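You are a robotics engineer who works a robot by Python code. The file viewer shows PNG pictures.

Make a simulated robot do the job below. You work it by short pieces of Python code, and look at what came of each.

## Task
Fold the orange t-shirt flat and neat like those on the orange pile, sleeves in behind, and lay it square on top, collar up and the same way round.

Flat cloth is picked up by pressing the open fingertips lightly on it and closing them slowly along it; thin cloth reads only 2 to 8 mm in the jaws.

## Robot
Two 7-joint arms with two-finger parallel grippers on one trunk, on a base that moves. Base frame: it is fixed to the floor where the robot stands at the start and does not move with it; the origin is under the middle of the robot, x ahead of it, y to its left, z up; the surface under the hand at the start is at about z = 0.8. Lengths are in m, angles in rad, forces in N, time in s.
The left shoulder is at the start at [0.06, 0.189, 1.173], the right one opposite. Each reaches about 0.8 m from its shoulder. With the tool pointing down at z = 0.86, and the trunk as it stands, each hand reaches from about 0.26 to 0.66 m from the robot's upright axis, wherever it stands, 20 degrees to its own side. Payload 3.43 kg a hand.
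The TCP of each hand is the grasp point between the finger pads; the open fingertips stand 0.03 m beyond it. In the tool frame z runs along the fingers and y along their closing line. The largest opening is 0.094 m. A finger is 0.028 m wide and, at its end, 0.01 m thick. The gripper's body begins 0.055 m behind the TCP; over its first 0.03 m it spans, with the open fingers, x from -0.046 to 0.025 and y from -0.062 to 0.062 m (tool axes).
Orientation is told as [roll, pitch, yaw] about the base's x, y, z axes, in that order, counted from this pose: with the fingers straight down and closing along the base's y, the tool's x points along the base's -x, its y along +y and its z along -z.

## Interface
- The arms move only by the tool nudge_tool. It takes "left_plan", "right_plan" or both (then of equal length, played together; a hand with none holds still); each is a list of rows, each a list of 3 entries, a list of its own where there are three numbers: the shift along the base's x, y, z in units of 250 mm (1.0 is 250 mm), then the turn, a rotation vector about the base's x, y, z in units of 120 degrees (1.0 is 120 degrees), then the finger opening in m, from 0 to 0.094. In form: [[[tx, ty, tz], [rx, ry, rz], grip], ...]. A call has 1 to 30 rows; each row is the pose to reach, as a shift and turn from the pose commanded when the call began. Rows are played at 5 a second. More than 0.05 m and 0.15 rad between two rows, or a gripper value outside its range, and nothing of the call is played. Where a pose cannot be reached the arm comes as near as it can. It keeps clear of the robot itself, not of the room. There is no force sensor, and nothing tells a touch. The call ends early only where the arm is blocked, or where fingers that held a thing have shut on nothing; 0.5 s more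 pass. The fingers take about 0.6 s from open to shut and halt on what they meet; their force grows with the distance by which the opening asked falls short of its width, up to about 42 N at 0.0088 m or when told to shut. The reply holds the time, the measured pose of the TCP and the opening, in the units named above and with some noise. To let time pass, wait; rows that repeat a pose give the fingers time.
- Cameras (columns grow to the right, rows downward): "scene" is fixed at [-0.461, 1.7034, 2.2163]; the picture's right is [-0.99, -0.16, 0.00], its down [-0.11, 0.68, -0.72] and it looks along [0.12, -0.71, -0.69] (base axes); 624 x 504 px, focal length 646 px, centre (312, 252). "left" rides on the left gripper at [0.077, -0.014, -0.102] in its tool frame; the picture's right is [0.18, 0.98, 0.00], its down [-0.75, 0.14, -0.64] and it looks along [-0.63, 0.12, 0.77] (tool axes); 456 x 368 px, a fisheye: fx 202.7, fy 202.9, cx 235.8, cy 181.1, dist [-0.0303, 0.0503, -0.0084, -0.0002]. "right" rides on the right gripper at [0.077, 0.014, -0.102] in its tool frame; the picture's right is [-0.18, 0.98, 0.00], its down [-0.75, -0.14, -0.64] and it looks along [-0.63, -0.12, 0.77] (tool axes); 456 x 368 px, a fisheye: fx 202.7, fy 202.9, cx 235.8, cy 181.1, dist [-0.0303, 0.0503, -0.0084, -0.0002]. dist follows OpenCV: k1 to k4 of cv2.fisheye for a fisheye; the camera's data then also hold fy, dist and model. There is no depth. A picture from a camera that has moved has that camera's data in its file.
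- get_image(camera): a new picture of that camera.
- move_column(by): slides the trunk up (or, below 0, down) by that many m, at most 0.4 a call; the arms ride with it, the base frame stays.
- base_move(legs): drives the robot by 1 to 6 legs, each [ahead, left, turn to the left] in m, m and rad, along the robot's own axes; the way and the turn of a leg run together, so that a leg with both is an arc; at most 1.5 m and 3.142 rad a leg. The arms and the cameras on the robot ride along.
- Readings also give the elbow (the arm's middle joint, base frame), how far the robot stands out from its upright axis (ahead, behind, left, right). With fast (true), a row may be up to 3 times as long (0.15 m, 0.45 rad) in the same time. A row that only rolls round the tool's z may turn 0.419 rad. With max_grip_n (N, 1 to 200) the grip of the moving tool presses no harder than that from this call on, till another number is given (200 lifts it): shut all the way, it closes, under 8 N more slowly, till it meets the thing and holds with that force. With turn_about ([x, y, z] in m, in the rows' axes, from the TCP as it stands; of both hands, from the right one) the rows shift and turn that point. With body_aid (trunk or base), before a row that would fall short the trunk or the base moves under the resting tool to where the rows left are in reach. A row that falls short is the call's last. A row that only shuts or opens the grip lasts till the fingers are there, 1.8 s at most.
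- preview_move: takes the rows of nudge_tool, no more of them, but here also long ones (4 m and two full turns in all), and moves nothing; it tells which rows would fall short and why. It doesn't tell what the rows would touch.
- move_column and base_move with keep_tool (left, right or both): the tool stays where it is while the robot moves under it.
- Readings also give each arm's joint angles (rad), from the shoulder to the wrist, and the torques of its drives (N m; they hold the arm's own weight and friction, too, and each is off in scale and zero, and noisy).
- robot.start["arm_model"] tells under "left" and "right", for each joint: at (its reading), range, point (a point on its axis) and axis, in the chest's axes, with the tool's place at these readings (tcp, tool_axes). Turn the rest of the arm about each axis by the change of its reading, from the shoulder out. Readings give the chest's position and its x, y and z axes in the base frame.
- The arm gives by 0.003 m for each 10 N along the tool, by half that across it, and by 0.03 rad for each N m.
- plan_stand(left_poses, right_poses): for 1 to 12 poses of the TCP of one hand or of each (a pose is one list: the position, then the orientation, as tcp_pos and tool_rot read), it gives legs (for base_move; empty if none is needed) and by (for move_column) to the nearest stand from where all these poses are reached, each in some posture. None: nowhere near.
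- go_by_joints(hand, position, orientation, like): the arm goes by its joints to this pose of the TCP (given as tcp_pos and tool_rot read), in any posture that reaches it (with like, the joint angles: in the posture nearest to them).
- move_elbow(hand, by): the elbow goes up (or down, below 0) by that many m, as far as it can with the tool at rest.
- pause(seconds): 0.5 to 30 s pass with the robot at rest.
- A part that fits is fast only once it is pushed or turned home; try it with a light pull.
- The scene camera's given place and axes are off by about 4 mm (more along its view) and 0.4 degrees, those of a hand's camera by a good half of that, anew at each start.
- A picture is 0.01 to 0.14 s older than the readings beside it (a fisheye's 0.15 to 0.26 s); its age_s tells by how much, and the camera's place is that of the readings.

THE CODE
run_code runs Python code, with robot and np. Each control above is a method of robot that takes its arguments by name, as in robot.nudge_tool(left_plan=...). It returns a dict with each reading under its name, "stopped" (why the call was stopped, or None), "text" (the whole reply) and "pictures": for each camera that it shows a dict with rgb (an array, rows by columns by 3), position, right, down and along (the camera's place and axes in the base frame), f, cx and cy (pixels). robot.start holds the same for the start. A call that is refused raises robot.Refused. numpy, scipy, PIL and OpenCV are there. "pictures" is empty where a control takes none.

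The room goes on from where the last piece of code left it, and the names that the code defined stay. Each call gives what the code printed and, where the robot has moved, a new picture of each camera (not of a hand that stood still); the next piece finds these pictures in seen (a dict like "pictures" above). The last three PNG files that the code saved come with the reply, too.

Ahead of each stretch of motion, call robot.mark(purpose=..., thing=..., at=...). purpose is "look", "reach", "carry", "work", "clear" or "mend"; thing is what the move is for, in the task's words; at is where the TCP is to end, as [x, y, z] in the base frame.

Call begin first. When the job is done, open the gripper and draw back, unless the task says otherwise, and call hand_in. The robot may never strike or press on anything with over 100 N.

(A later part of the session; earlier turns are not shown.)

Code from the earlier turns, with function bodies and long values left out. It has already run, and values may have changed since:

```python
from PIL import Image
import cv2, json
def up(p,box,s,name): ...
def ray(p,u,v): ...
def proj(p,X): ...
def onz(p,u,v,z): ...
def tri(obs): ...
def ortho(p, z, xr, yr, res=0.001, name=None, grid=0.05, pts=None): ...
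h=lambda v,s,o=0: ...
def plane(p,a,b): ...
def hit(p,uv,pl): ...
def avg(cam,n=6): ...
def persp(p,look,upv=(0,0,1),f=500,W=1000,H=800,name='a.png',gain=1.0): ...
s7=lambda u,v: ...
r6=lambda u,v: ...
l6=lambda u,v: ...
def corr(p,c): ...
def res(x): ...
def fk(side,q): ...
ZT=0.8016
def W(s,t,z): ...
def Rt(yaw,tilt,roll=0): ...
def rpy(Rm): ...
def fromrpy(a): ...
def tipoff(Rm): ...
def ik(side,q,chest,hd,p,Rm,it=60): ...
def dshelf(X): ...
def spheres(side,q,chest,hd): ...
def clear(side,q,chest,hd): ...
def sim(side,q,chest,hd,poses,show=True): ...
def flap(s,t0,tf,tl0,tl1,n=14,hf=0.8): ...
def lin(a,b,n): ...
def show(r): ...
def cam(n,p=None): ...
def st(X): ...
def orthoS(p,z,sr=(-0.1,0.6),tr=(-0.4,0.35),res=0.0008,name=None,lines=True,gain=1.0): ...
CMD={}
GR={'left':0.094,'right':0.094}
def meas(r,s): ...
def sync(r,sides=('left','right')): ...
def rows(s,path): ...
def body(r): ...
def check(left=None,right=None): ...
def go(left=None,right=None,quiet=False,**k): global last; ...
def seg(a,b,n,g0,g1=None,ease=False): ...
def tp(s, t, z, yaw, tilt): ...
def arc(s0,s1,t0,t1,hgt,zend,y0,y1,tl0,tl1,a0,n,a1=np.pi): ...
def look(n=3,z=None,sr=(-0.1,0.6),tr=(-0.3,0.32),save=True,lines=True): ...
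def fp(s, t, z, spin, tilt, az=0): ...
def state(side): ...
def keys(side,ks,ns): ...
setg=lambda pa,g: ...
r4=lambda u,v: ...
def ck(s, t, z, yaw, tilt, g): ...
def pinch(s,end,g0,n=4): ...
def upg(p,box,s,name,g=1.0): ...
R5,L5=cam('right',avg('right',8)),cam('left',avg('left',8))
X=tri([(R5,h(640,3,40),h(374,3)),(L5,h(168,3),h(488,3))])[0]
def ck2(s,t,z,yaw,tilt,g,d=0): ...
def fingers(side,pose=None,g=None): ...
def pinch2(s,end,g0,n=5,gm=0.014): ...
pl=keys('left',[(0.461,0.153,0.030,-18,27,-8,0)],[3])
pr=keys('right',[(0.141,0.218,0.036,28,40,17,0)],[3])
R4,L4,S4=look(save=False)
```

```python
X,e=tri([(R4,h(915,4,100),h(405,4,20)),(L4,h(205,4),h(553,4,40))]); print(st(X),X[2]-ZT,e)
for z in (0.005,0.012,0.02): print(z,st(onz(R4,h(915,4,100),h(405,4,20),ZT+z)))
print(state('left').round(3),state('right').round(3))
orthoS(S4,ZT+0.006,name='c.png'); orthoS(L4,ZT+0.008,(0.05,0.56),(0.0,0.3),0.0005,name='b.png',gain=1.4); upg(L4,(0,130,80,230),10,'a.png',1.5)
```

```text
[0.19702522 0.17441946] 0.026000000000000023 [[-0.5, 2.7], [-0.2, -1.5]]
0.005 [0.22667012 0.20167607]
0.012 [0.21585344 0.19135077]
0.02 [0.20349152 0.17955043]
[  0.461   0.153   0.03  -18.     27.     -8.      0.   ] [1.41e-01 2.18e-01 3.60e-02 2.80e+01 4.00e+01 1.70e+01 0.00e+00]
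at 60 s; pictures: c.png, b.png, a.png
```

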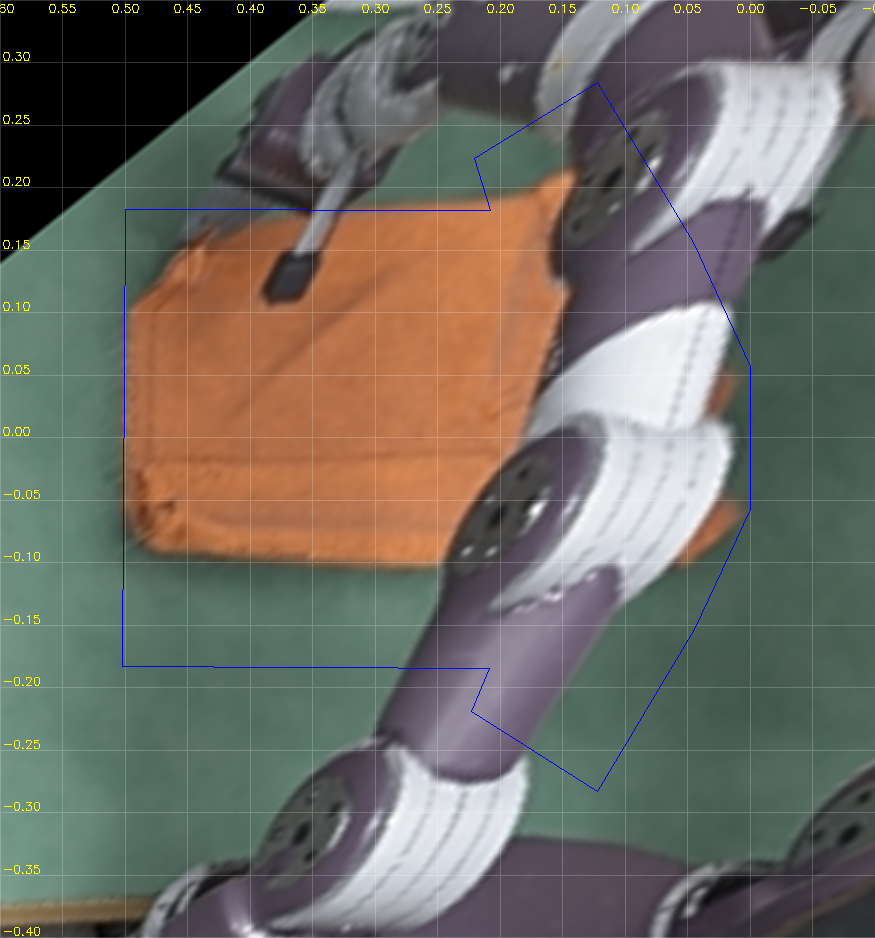

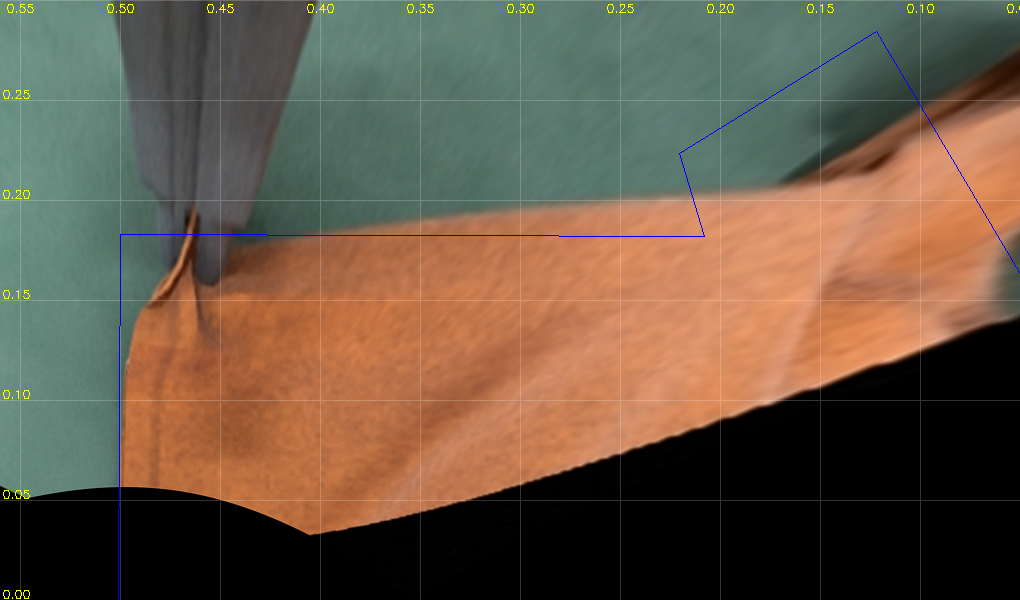

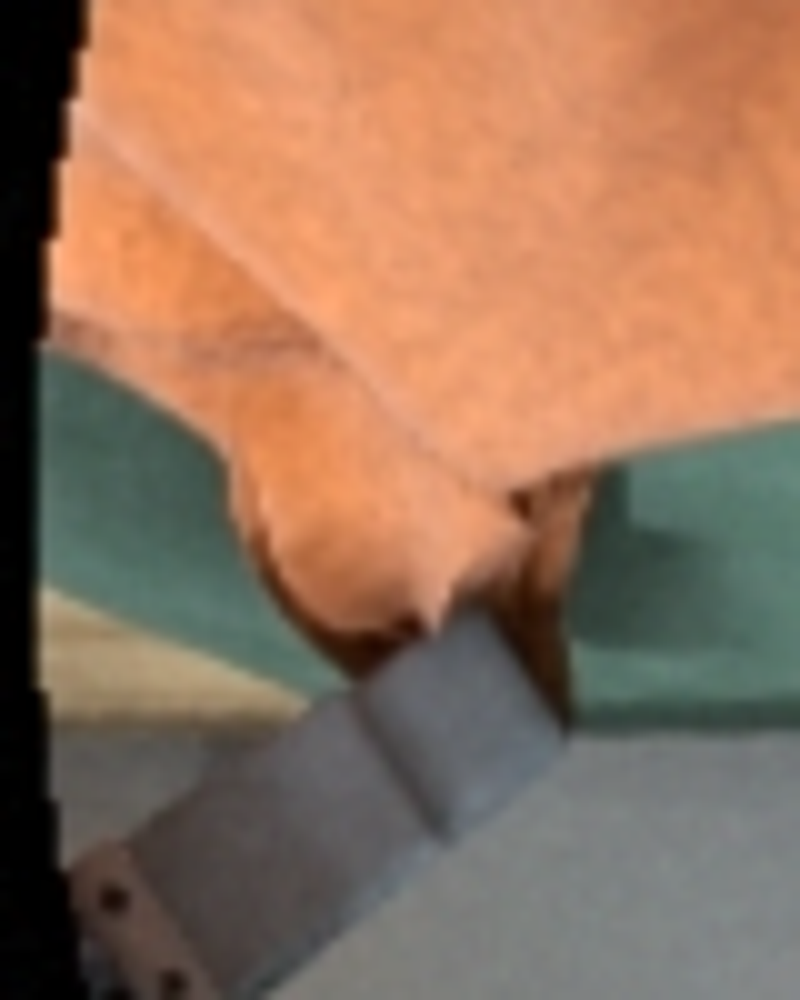

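```python
pl=keys('left',[(0.461,0.125,0.043,-25,25,-4,0),(0.461,0.097,0.050,-35,23,0,0),(0.461,0.074,0.036,-46,17,0,0),(0.461,0.052,0.020,-55,11,0,0)],[3,3,4,4])
pr=keys('right',[(0.146,0.155,0.074,42,41,10,0),(0.148,0.090,0.104,58,38,4,0),(0.149,0.035,0.062,72,26,2,0),(0.149,-0.008,0.022,80,13,2,0)],[3,3,4,4])
r=go(pl,pr)
R4,L4,S4=look(save=False)
orthoS(R4,ZT+0.008,(-0.08,0.4),(-0.2,0.25),0.0006,name='a.png',gain=1.2); orthoS(L4,ZT+0.008,(0.2,0.6),(-0.2,0.25),0.0006,name='b.png',gain=1.4); orthoS(S4,ZT+0.006,name='c.png');
```

```text
left err mm [-1.5 -0.2  1.6] rot [-0.004  0.007  0.002] open 0.0035 q [-0.077, 0.63, 0.281, 1.325, -0.014, 0.719, -0.871] tq [1.31, -13.82, -10.04, -4.72, -0.35, -0.11, 0.01]
right err mm [-1.7  0.   1. ] rot [ 0.006 -0.004 -0.001] open 0.0032 q [-0.063, 0.37, 0.431, 1.597, 0.0, 0.513, -1.332] tq [0.98, -12.96, -9.56, -4.06, -0.21, 0.09, 0.0]
stopped None t 62.8 chest [0.1485 0.0859 0.9964] shelf [0.097, 0.088]
at 63 s; pictures: scene, right, left, a.png, b.png, c.png
```

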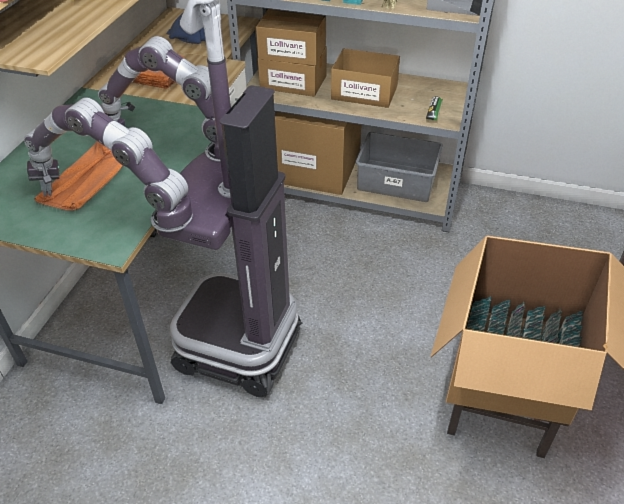

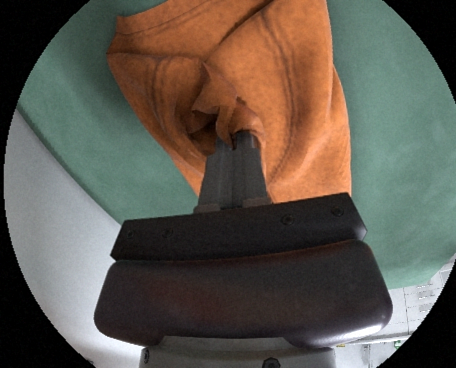

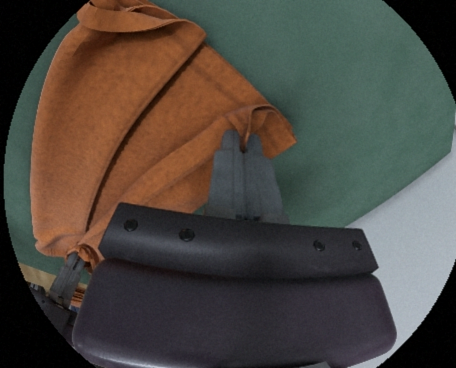

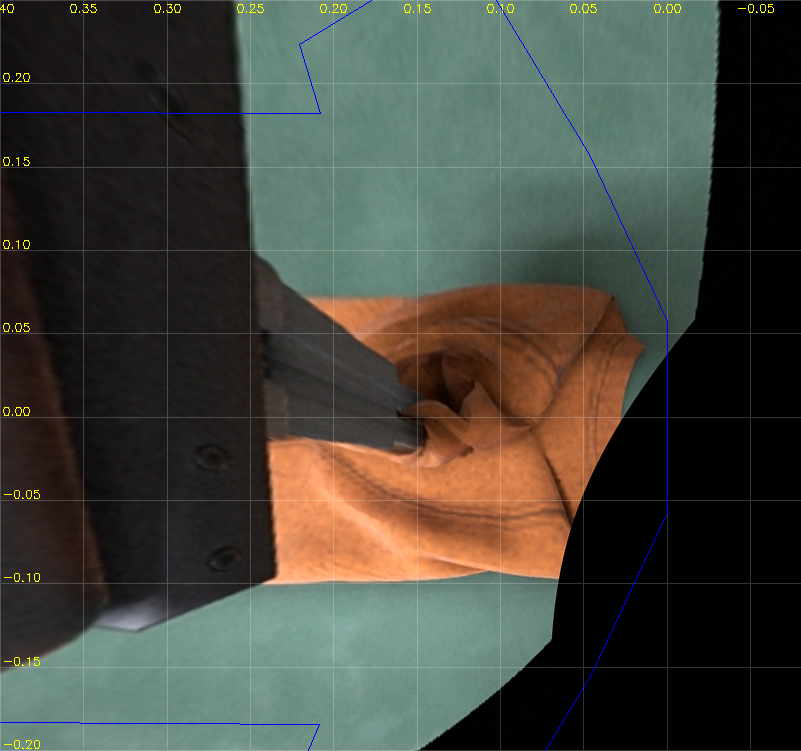

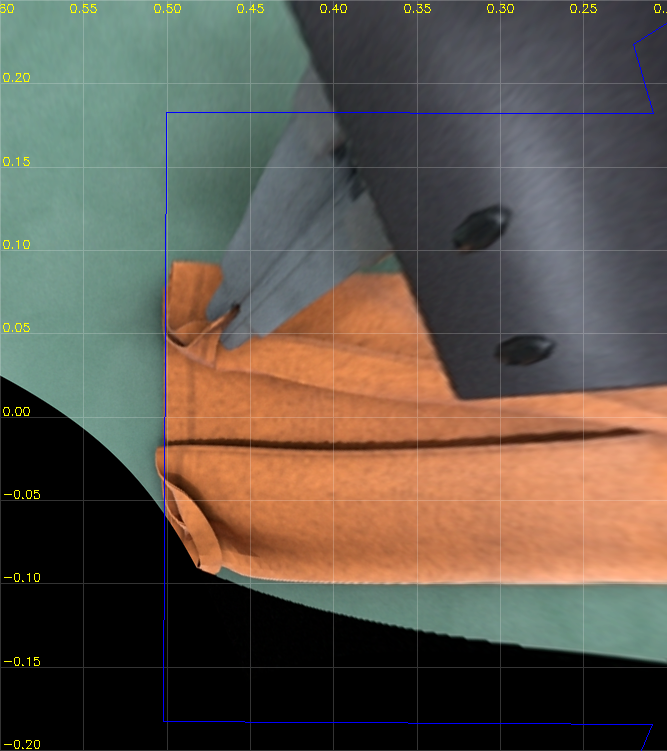

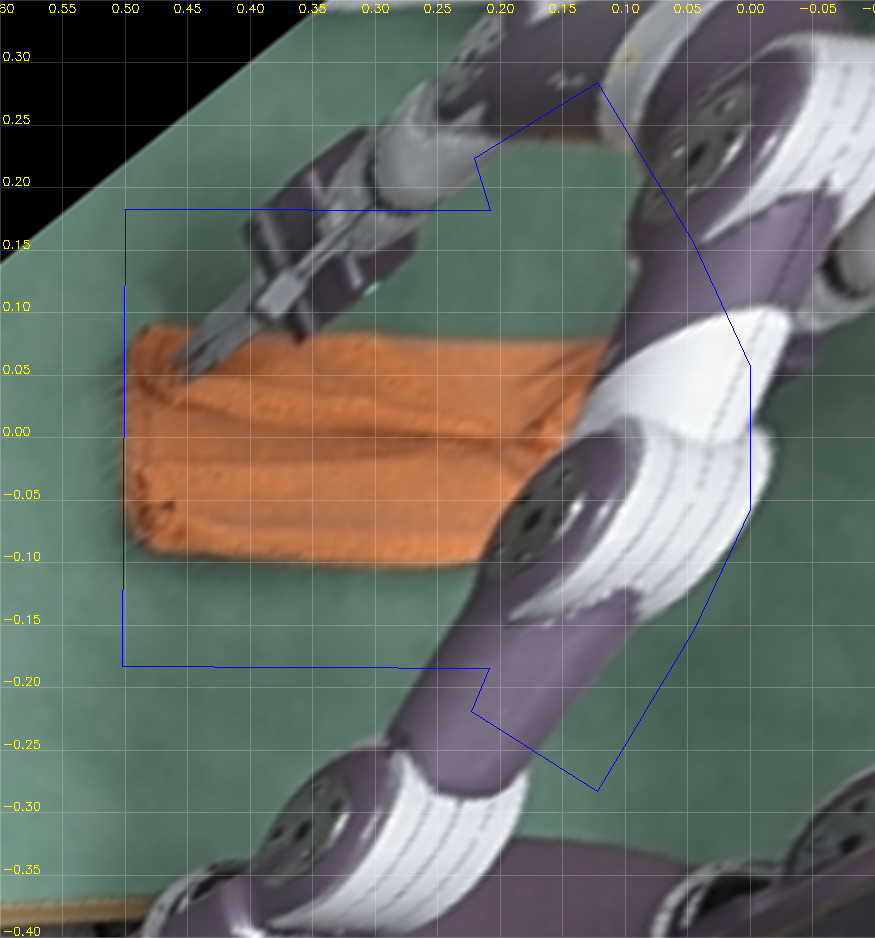

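```python
pl=keys('left',[(0.461,0.048,0.014,-60,6,0,0)],[2]); pr=keys('right',[(0.149,-0.011,0.014,80,7,0,0)],[2])
r=go(pl,pr,quiet=True)
robot.mark(purpose='clear',thing='orange t-shirt, far side',at=W(0.14,-0.075,0.86).round(3).tolist())
pl=setg(keys('left',[(0.461,0.040,0.014,-65,4,0,0.03),(0.480,-0.006,0.0135,-80,3,0,0.03)],[3,5]),0.03)
pr=setg(keys('right',[(0.148,-0.022,0.014,82,5,0,0.03),(0.138,-0.072,0.0145,88,3,0,0.03)],[3,5]),0.03)
r=go(pl,pr)
R4,L4,S4=look(save=False)
upg(R4,(30,0,380,220),4,'a.png',1.3); upg(L4,(30,0,400,230),4,'b.png',1.3); orthoS(S4,ZT+0.006,name='c.png');
```

```text
left err mm [-1.  -0.2  1.1] rot [-0.003  0.002  0.001] open 0.0305 q [-0.038, 0.541, 0.321, 1.45, 0.002, 0.775, -1.356] tq [-0.26, -12.79, -9.46, -4.25, 0.04, 0.09, 0.01]
right err mm [-1.3 -0.  -0.1] rot [ 0.003 -0.    -0.003] open 0.03 q [-0.045, 0.312, 0.449, 1.695, 0.002, 0.632, -1.491] tq [0.15, -11.99, -9.24, -3.7, 0.01, 0.14, 0.05]
stopped None t 66.8 chest [0.1483 0.086  0.9964] shelf [0.112, 0.101]
at 67 s; pictures: scene, right, left, a.png, b.png, c.png
```

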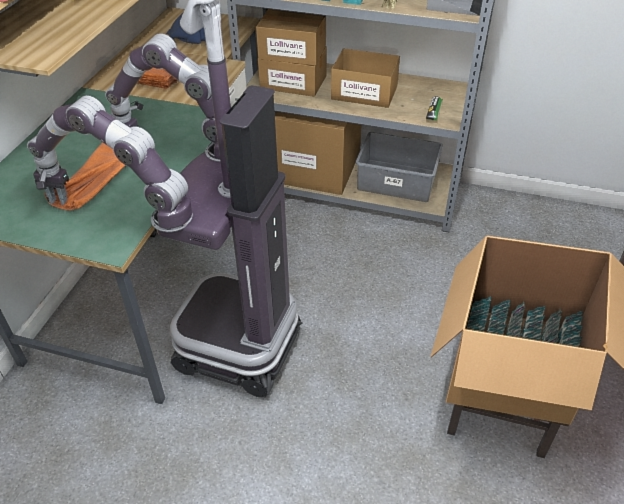

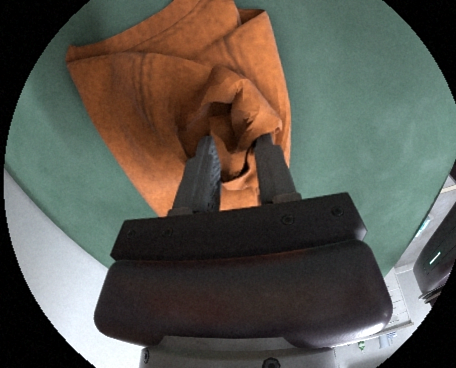

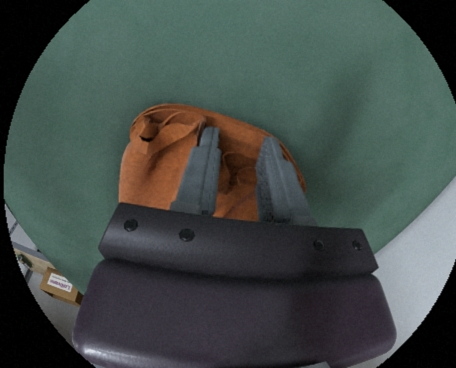

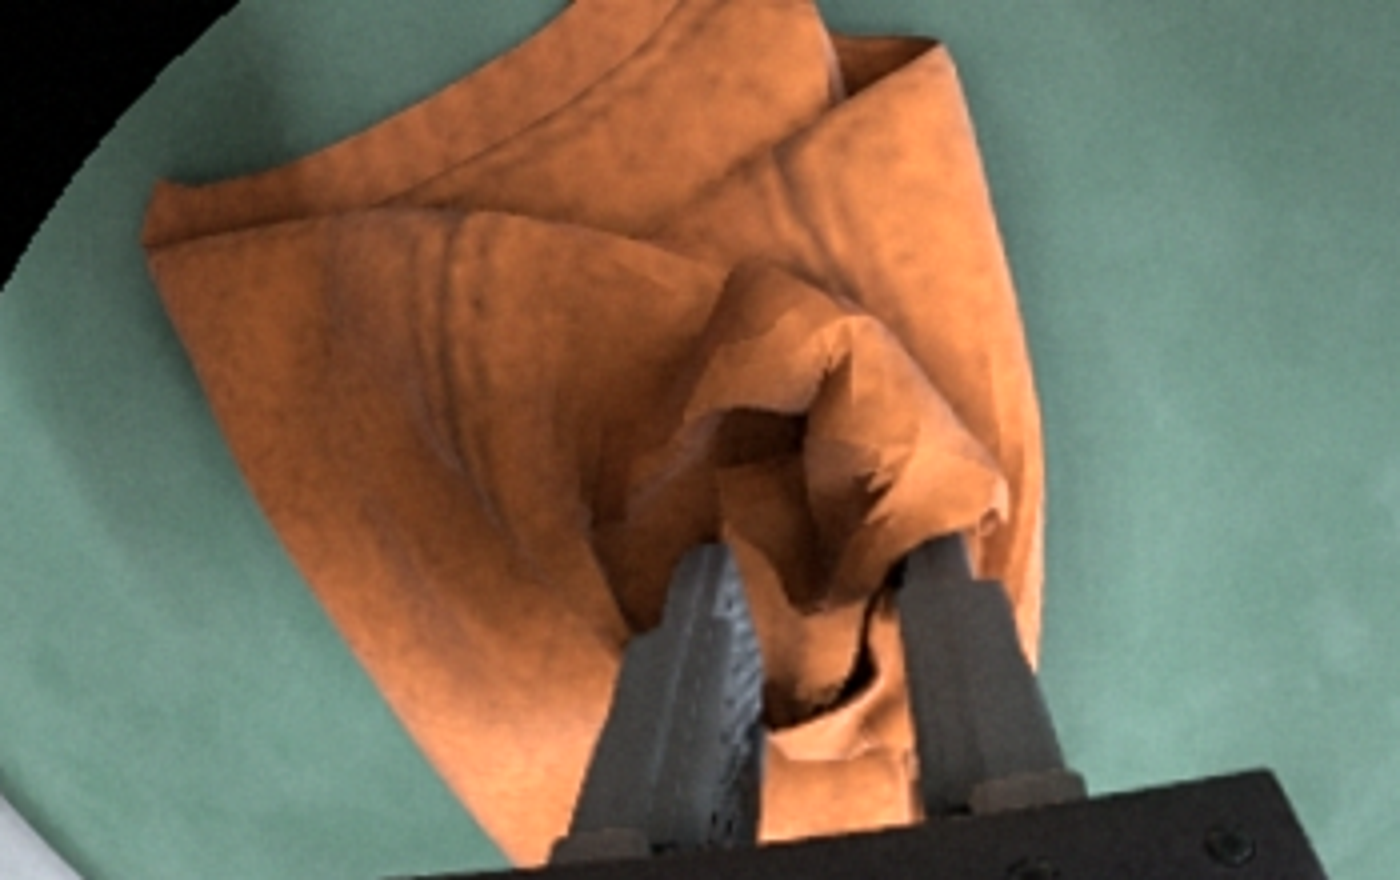

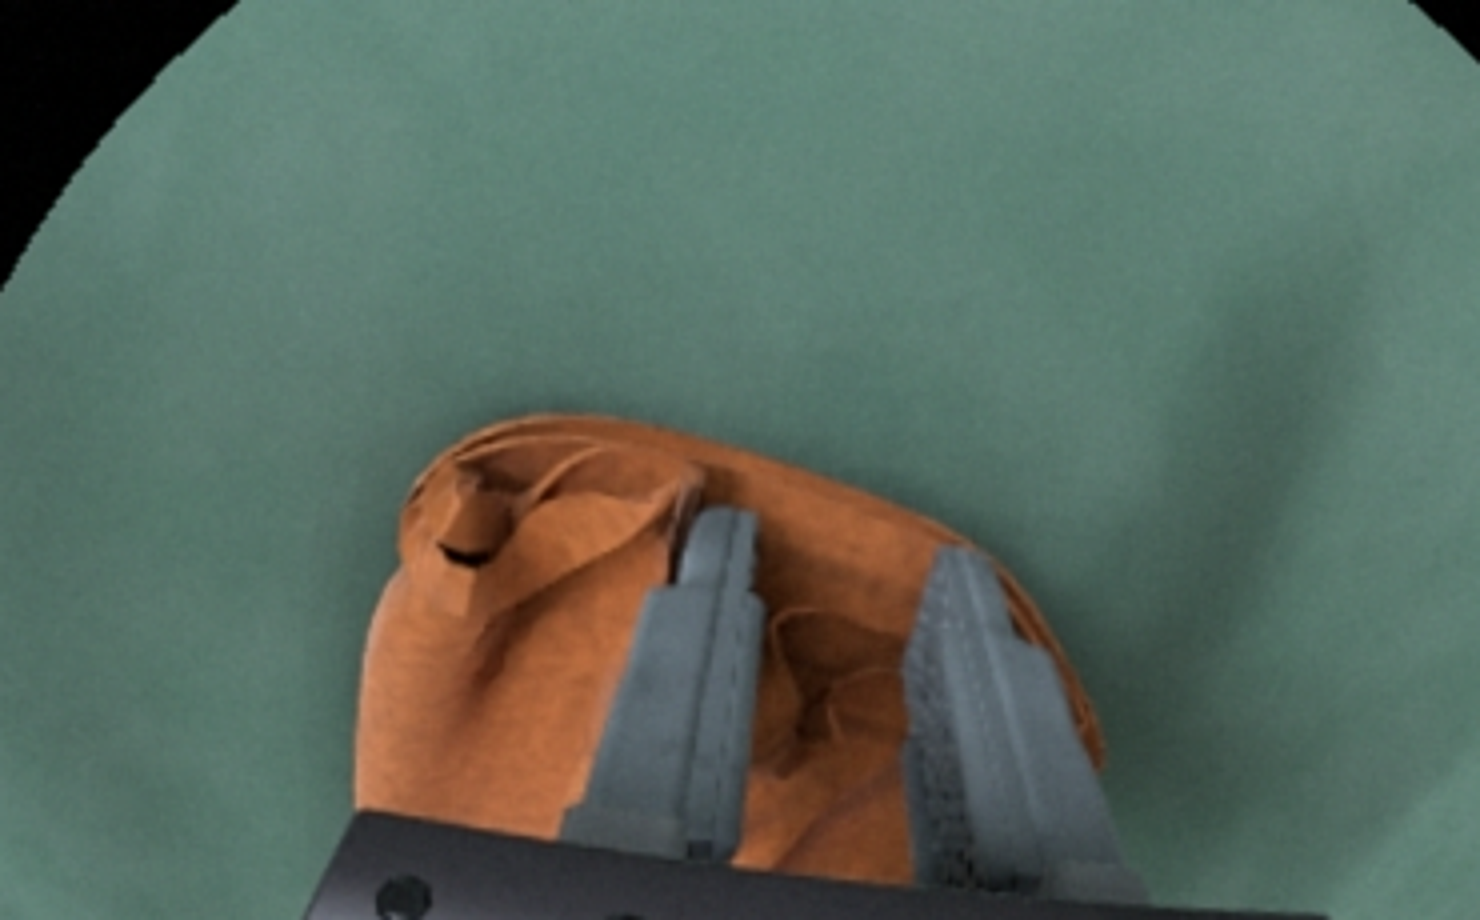

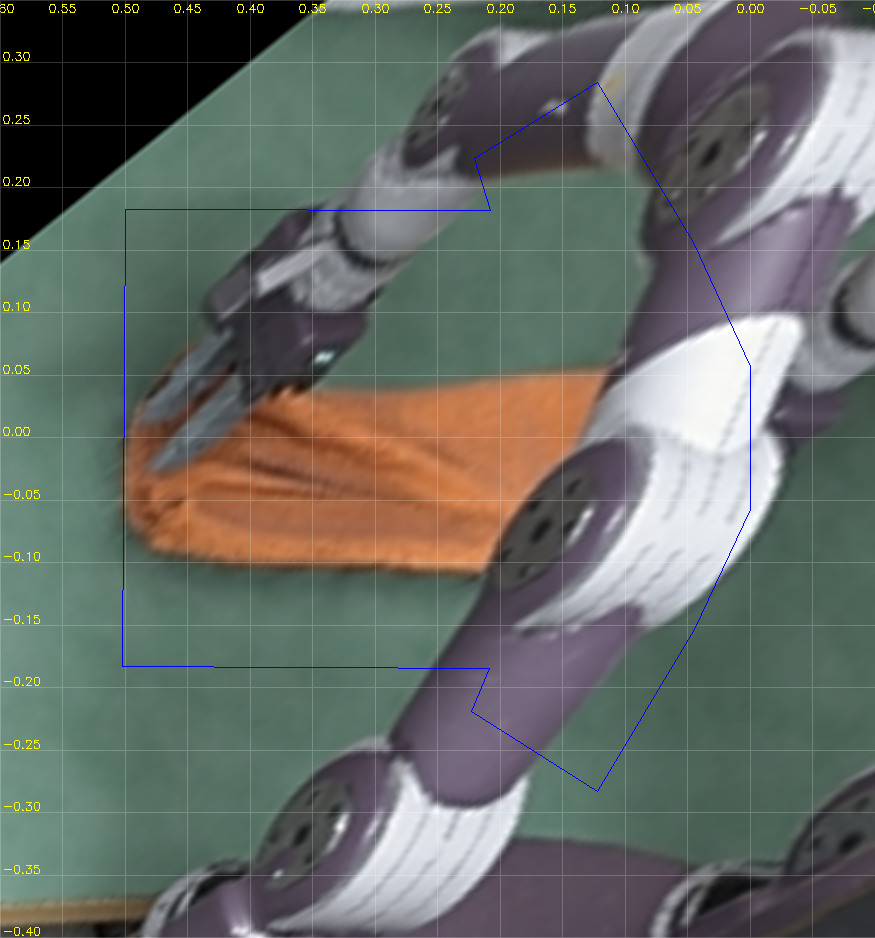

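```python
pl=keys('left',[(0.478,-0.004,0.04,-78,4,0,0.04),(0.44,-0.01,0.085,-80,8,0,0.045)],[3,3])
pr=keys('right',[(0.138,-0.070,0.045,86,4,0,0.04),(0.13,-0.06,0.095,85,12,0,0.045)],[3,3])
robot.mark(purpose='mend',thing='orange t-shirt, far side dragged too far in',at=pr[-1][0].round(3).tolist())
check(pl,pr)
r=go(pl,pr)
R4,L4,S4=look(5,save=False)
orthoS(R4,ZT+0.01,(-0.03,0.3),(-0.14,0.12),0.0003,name='a.png',gain=1.3,lines=False); orthoS(L4,ZT+0.01,(0.25,0.55),(-0.14,0.12),0.0003,name='b.png',gain=1.4,lines=False); upg(S4,(20,120,150,220),9,'c.png')
```

```text
left max err 0.0001 min shelf 0.068 at 5/6 qend [-0.14  0.39  0.28  1.51 -0.03  0.82 -1.24]
   max step 0.025 m 0.036 rad, rows 6
right max err 0.0002 min shelf 0.073 at 5/6 qend [-0.03  0.13  0.39  1.75 -0.01  0.66 -1.45]
   max step 0.019 m 0.064 rad, rows 6
every row is in reach
left err mm [-0.2 -0.7  0.7] rot [0.    0.002 0.001] open 0.0455 q [-0.136, 0.387, 0.281, 1.508, -0.024, 0.827, -1.243] tq [0.2, -12.42, -9.01, -4.36, 0.04, -0.11, 0.0]
right err mm [-1.3 -0.2  0.6] rot [0.002 0.002 0.002] open 0.044 q [-0.026, 0.126, 0.387, 1.756, -0.007, 0.665, -1.454] tq [-0.3, -10.43, -8.98, -4.47, 0.06, -0.22, 0.08]
stopped None t 68.9 chest [0.148  0.086  0.9965] shelf [0.067, 0.073]
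at 69 s; pictures: scene, right, left, a.png, b.png, c.png
```

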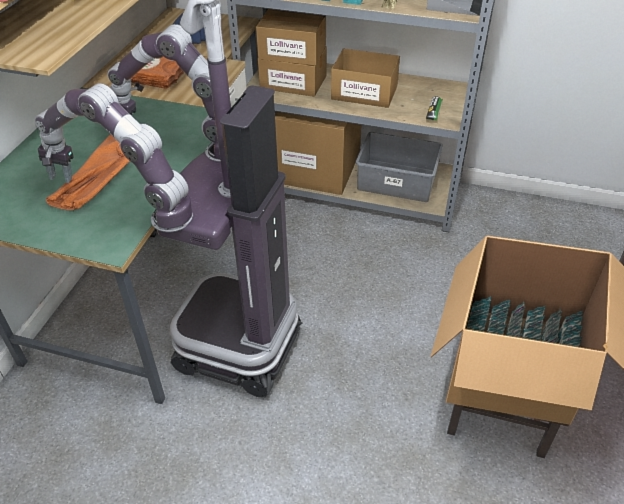

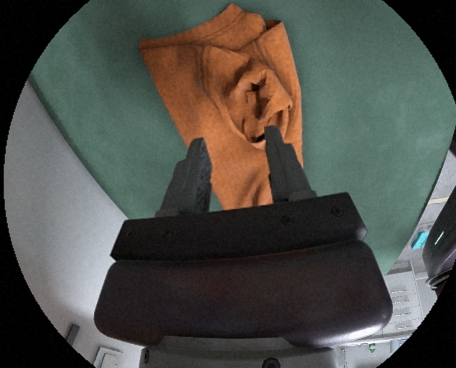

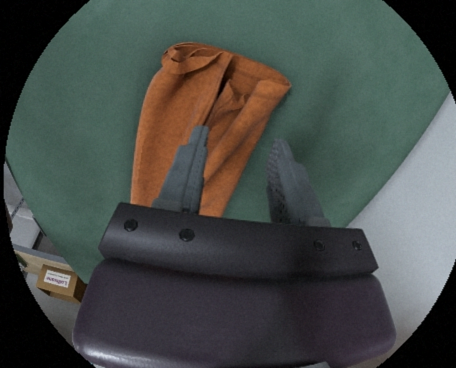

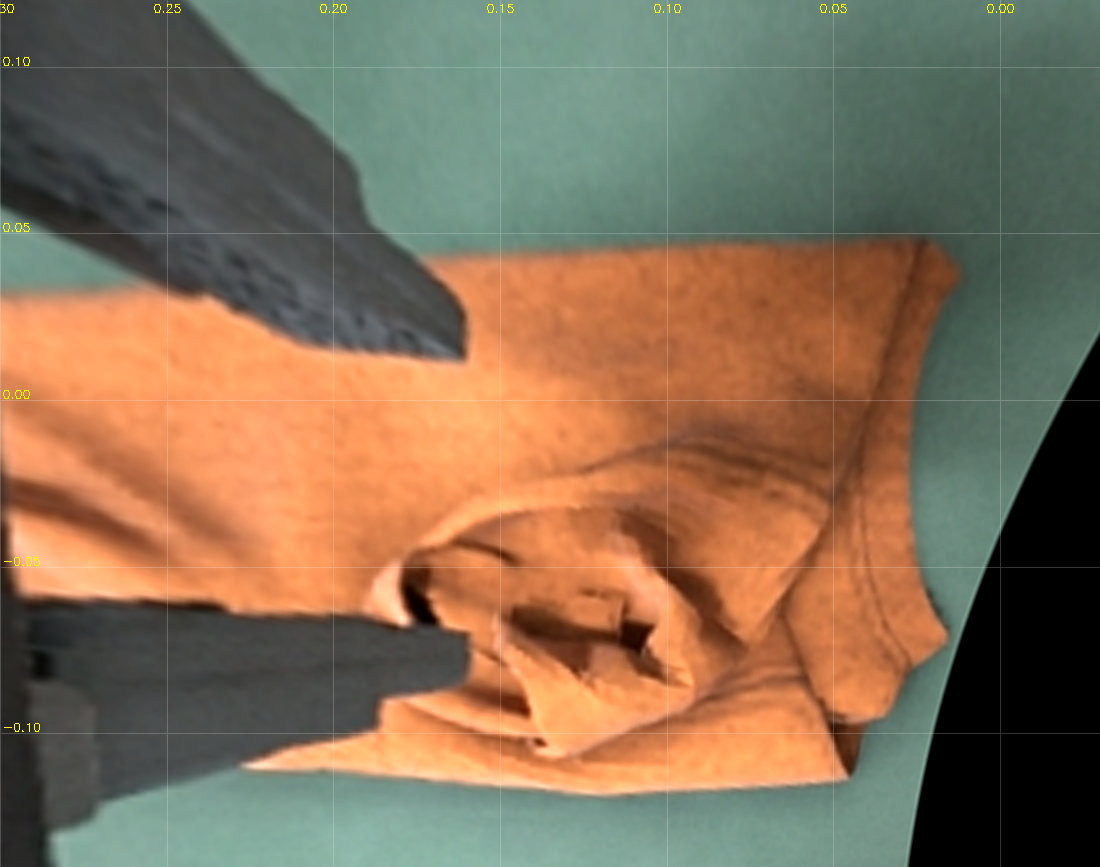

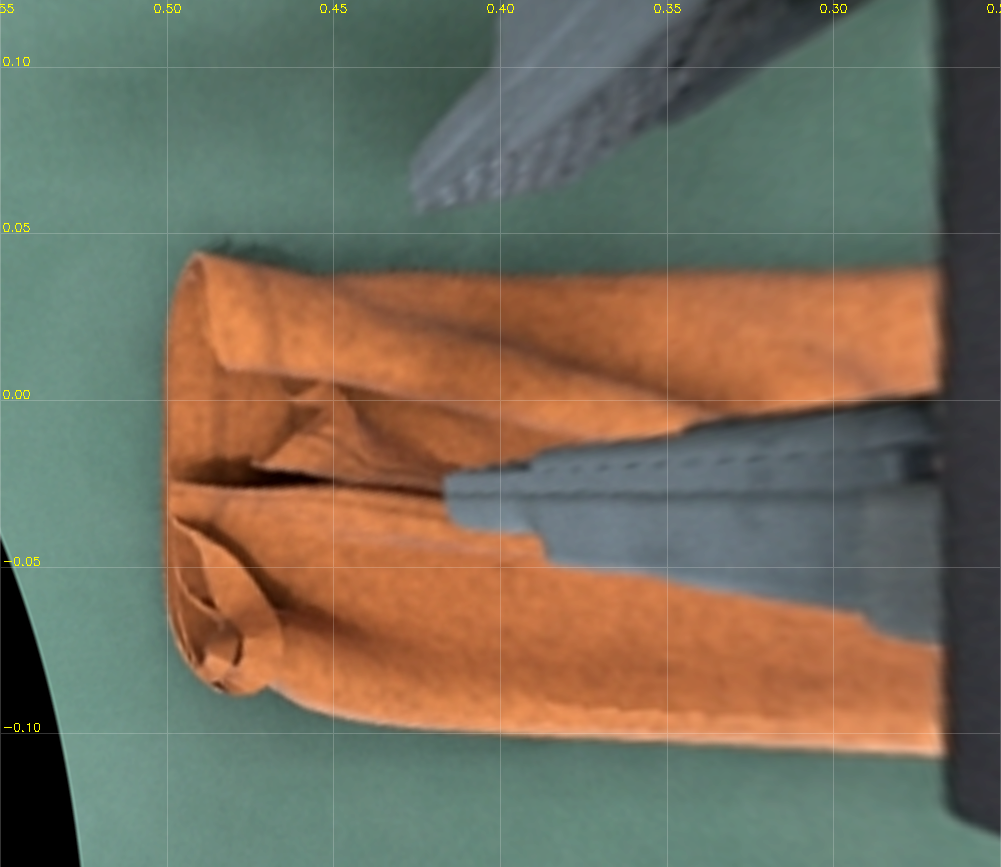

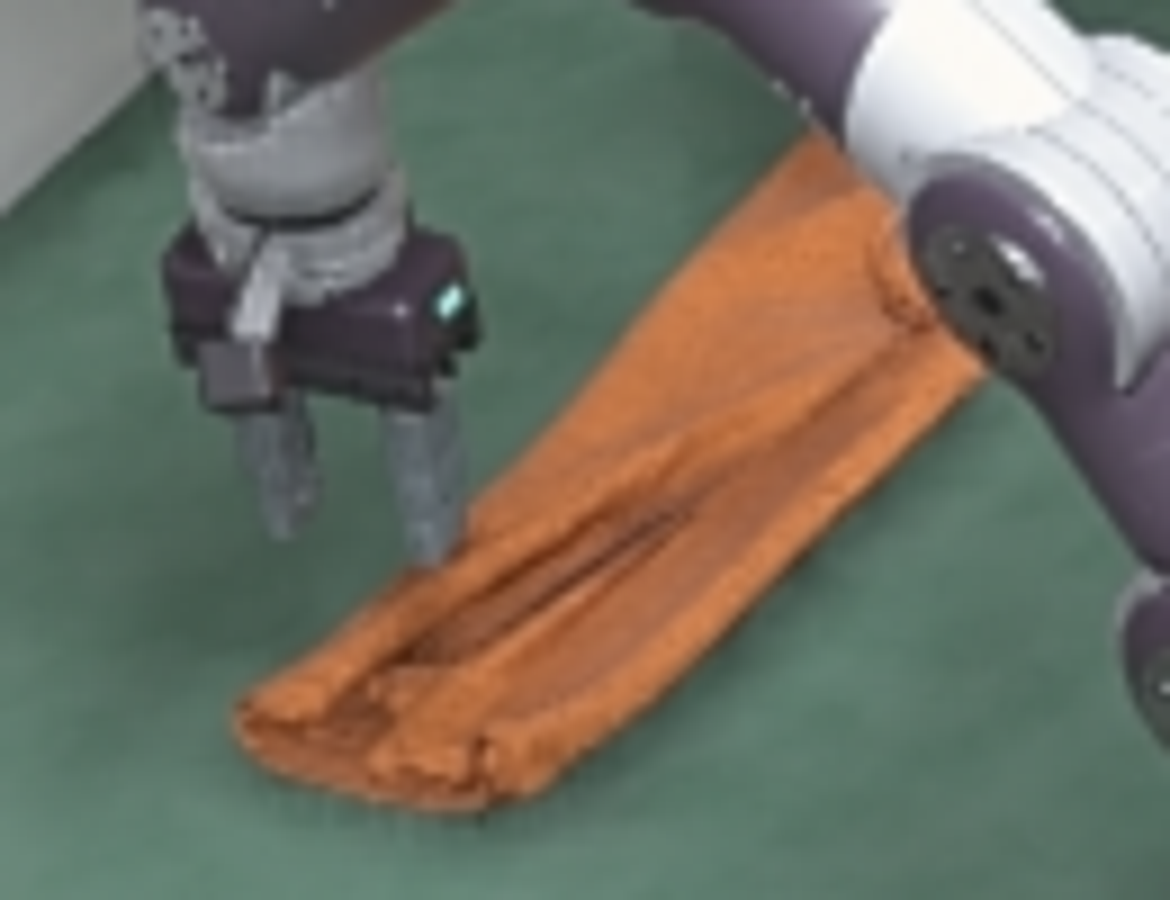

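```python
R6=cam('right',avg('right',14)); L6=cam('left',avg('left',10))
def sharp(p,box,s,name,g=1.3):
    a=p['rgb'][box[1]:box[3],box[0]:box[2]].astype(np.float32); a=cv2.resize(a,None,fx=s,fy=s,interpolation=cv2.INTER_LANCZOS4)
    a=a+1.0*(a-cv2.GaussianBlur(a,(0,0),s*1.5)); Image.fromarray(np.clip(a*g,0,255).astype(np.uint8)).save(name)
sharp(R6,(190,25,310,160),9,'a.png'); sharp(L6,(150,30,300,150),8,'b.png',1.4)
```

```text
at 69 s; pictures: a.png, b.png
```

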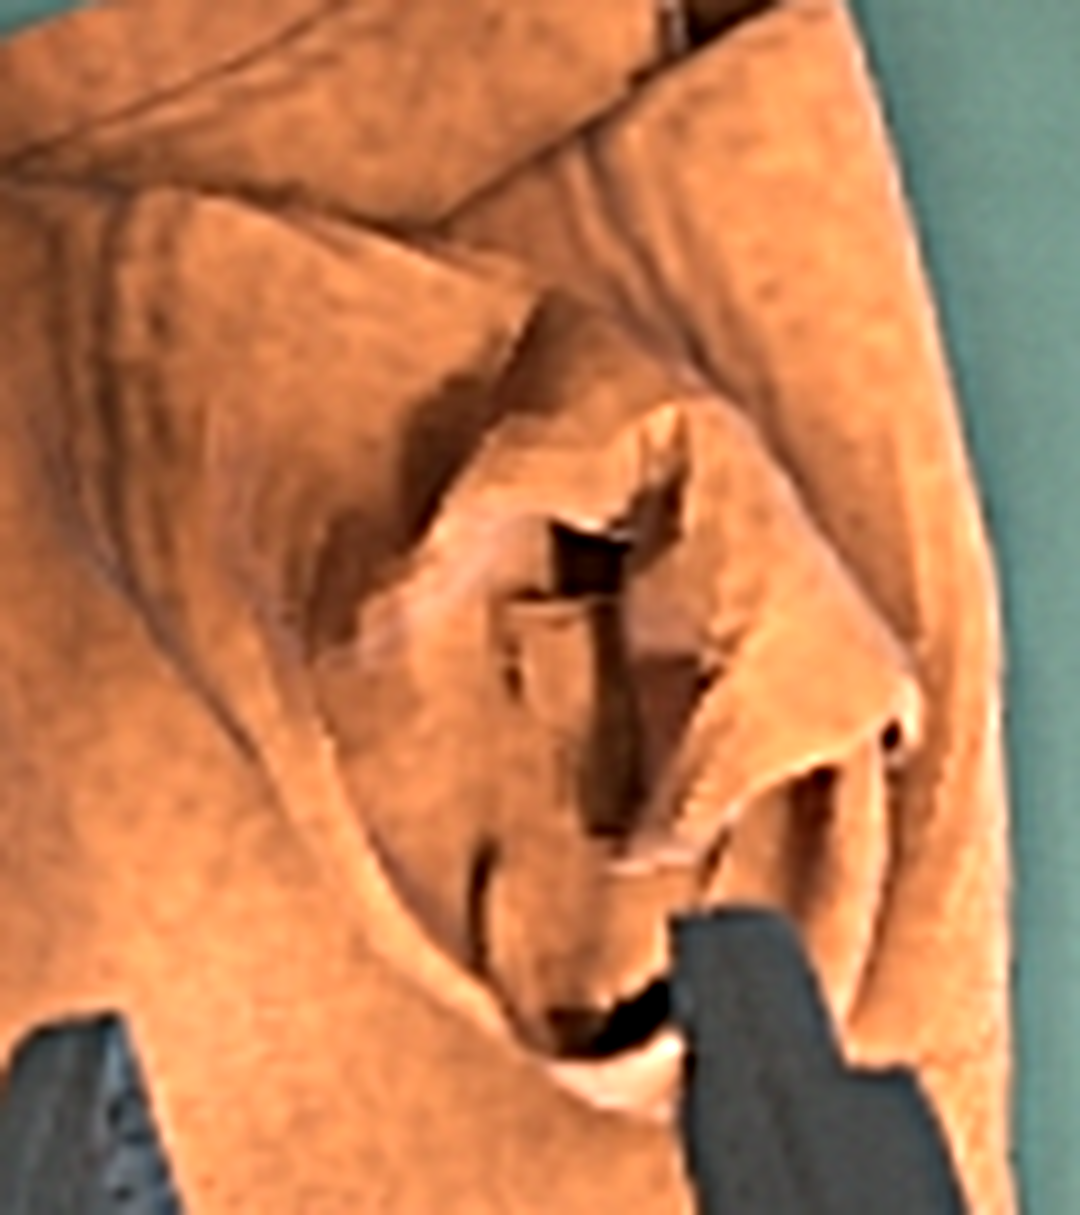

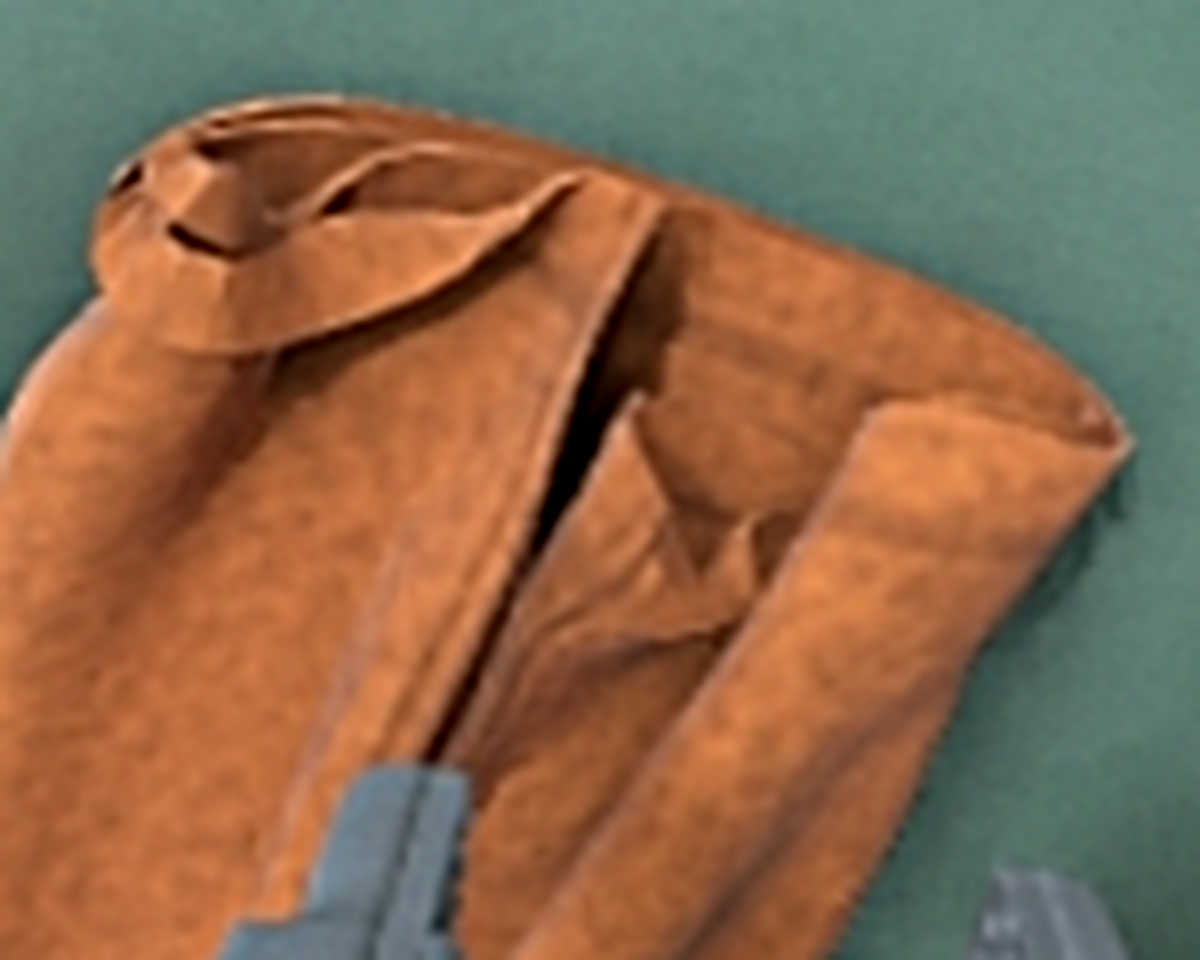

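```python
pl=keys('left',[ck(0.452,-0.019,0.032,0,20,0.055)],[13])
pr=keys('right',[(0.122,-0.092,0.045,105,2,0,0.035)],[13])
robot.mark(purpose='mend',thing='orange t-shirt, grip far sleeve tip and hem corner anew',at=pr[-1][0].round(3).tolist())
r=go(pl,pr)
R7,L7,S7=look(8,save=False)
sharp(R7,(170,30,330,170),7,'a.png'); sharp(L7,(150,40,330,170),7,'b.png',1.4)
```

```text
left err mm [-0.9 -0.   0.9] rot [-0.003  0.004  0.002] open 0.0545 q [-0.119, 0.288, 0.461, 1.672, -0.103, 0.377, 0.213] tq [0.15, -10.88, -9.22, -4.16, 0.0, -0.31, 0.01]
right err mm [-0.9 -0.2  0. ] rot [-0.001  0.003  0.002] open 0.035 q [-0.005, 0.218, 0.426, 1.752, -0.003, 0.712, -1.827] tq [0.0, -10.59, -9.2, -4.34, 0.07, 0.06, 0.1]
stopped None t 72.1 chest [0.148  0.086  0.9965] shelf [0.117, 0.097]
at 72 s; pictures: scene, right, left, a.png, b.png
```

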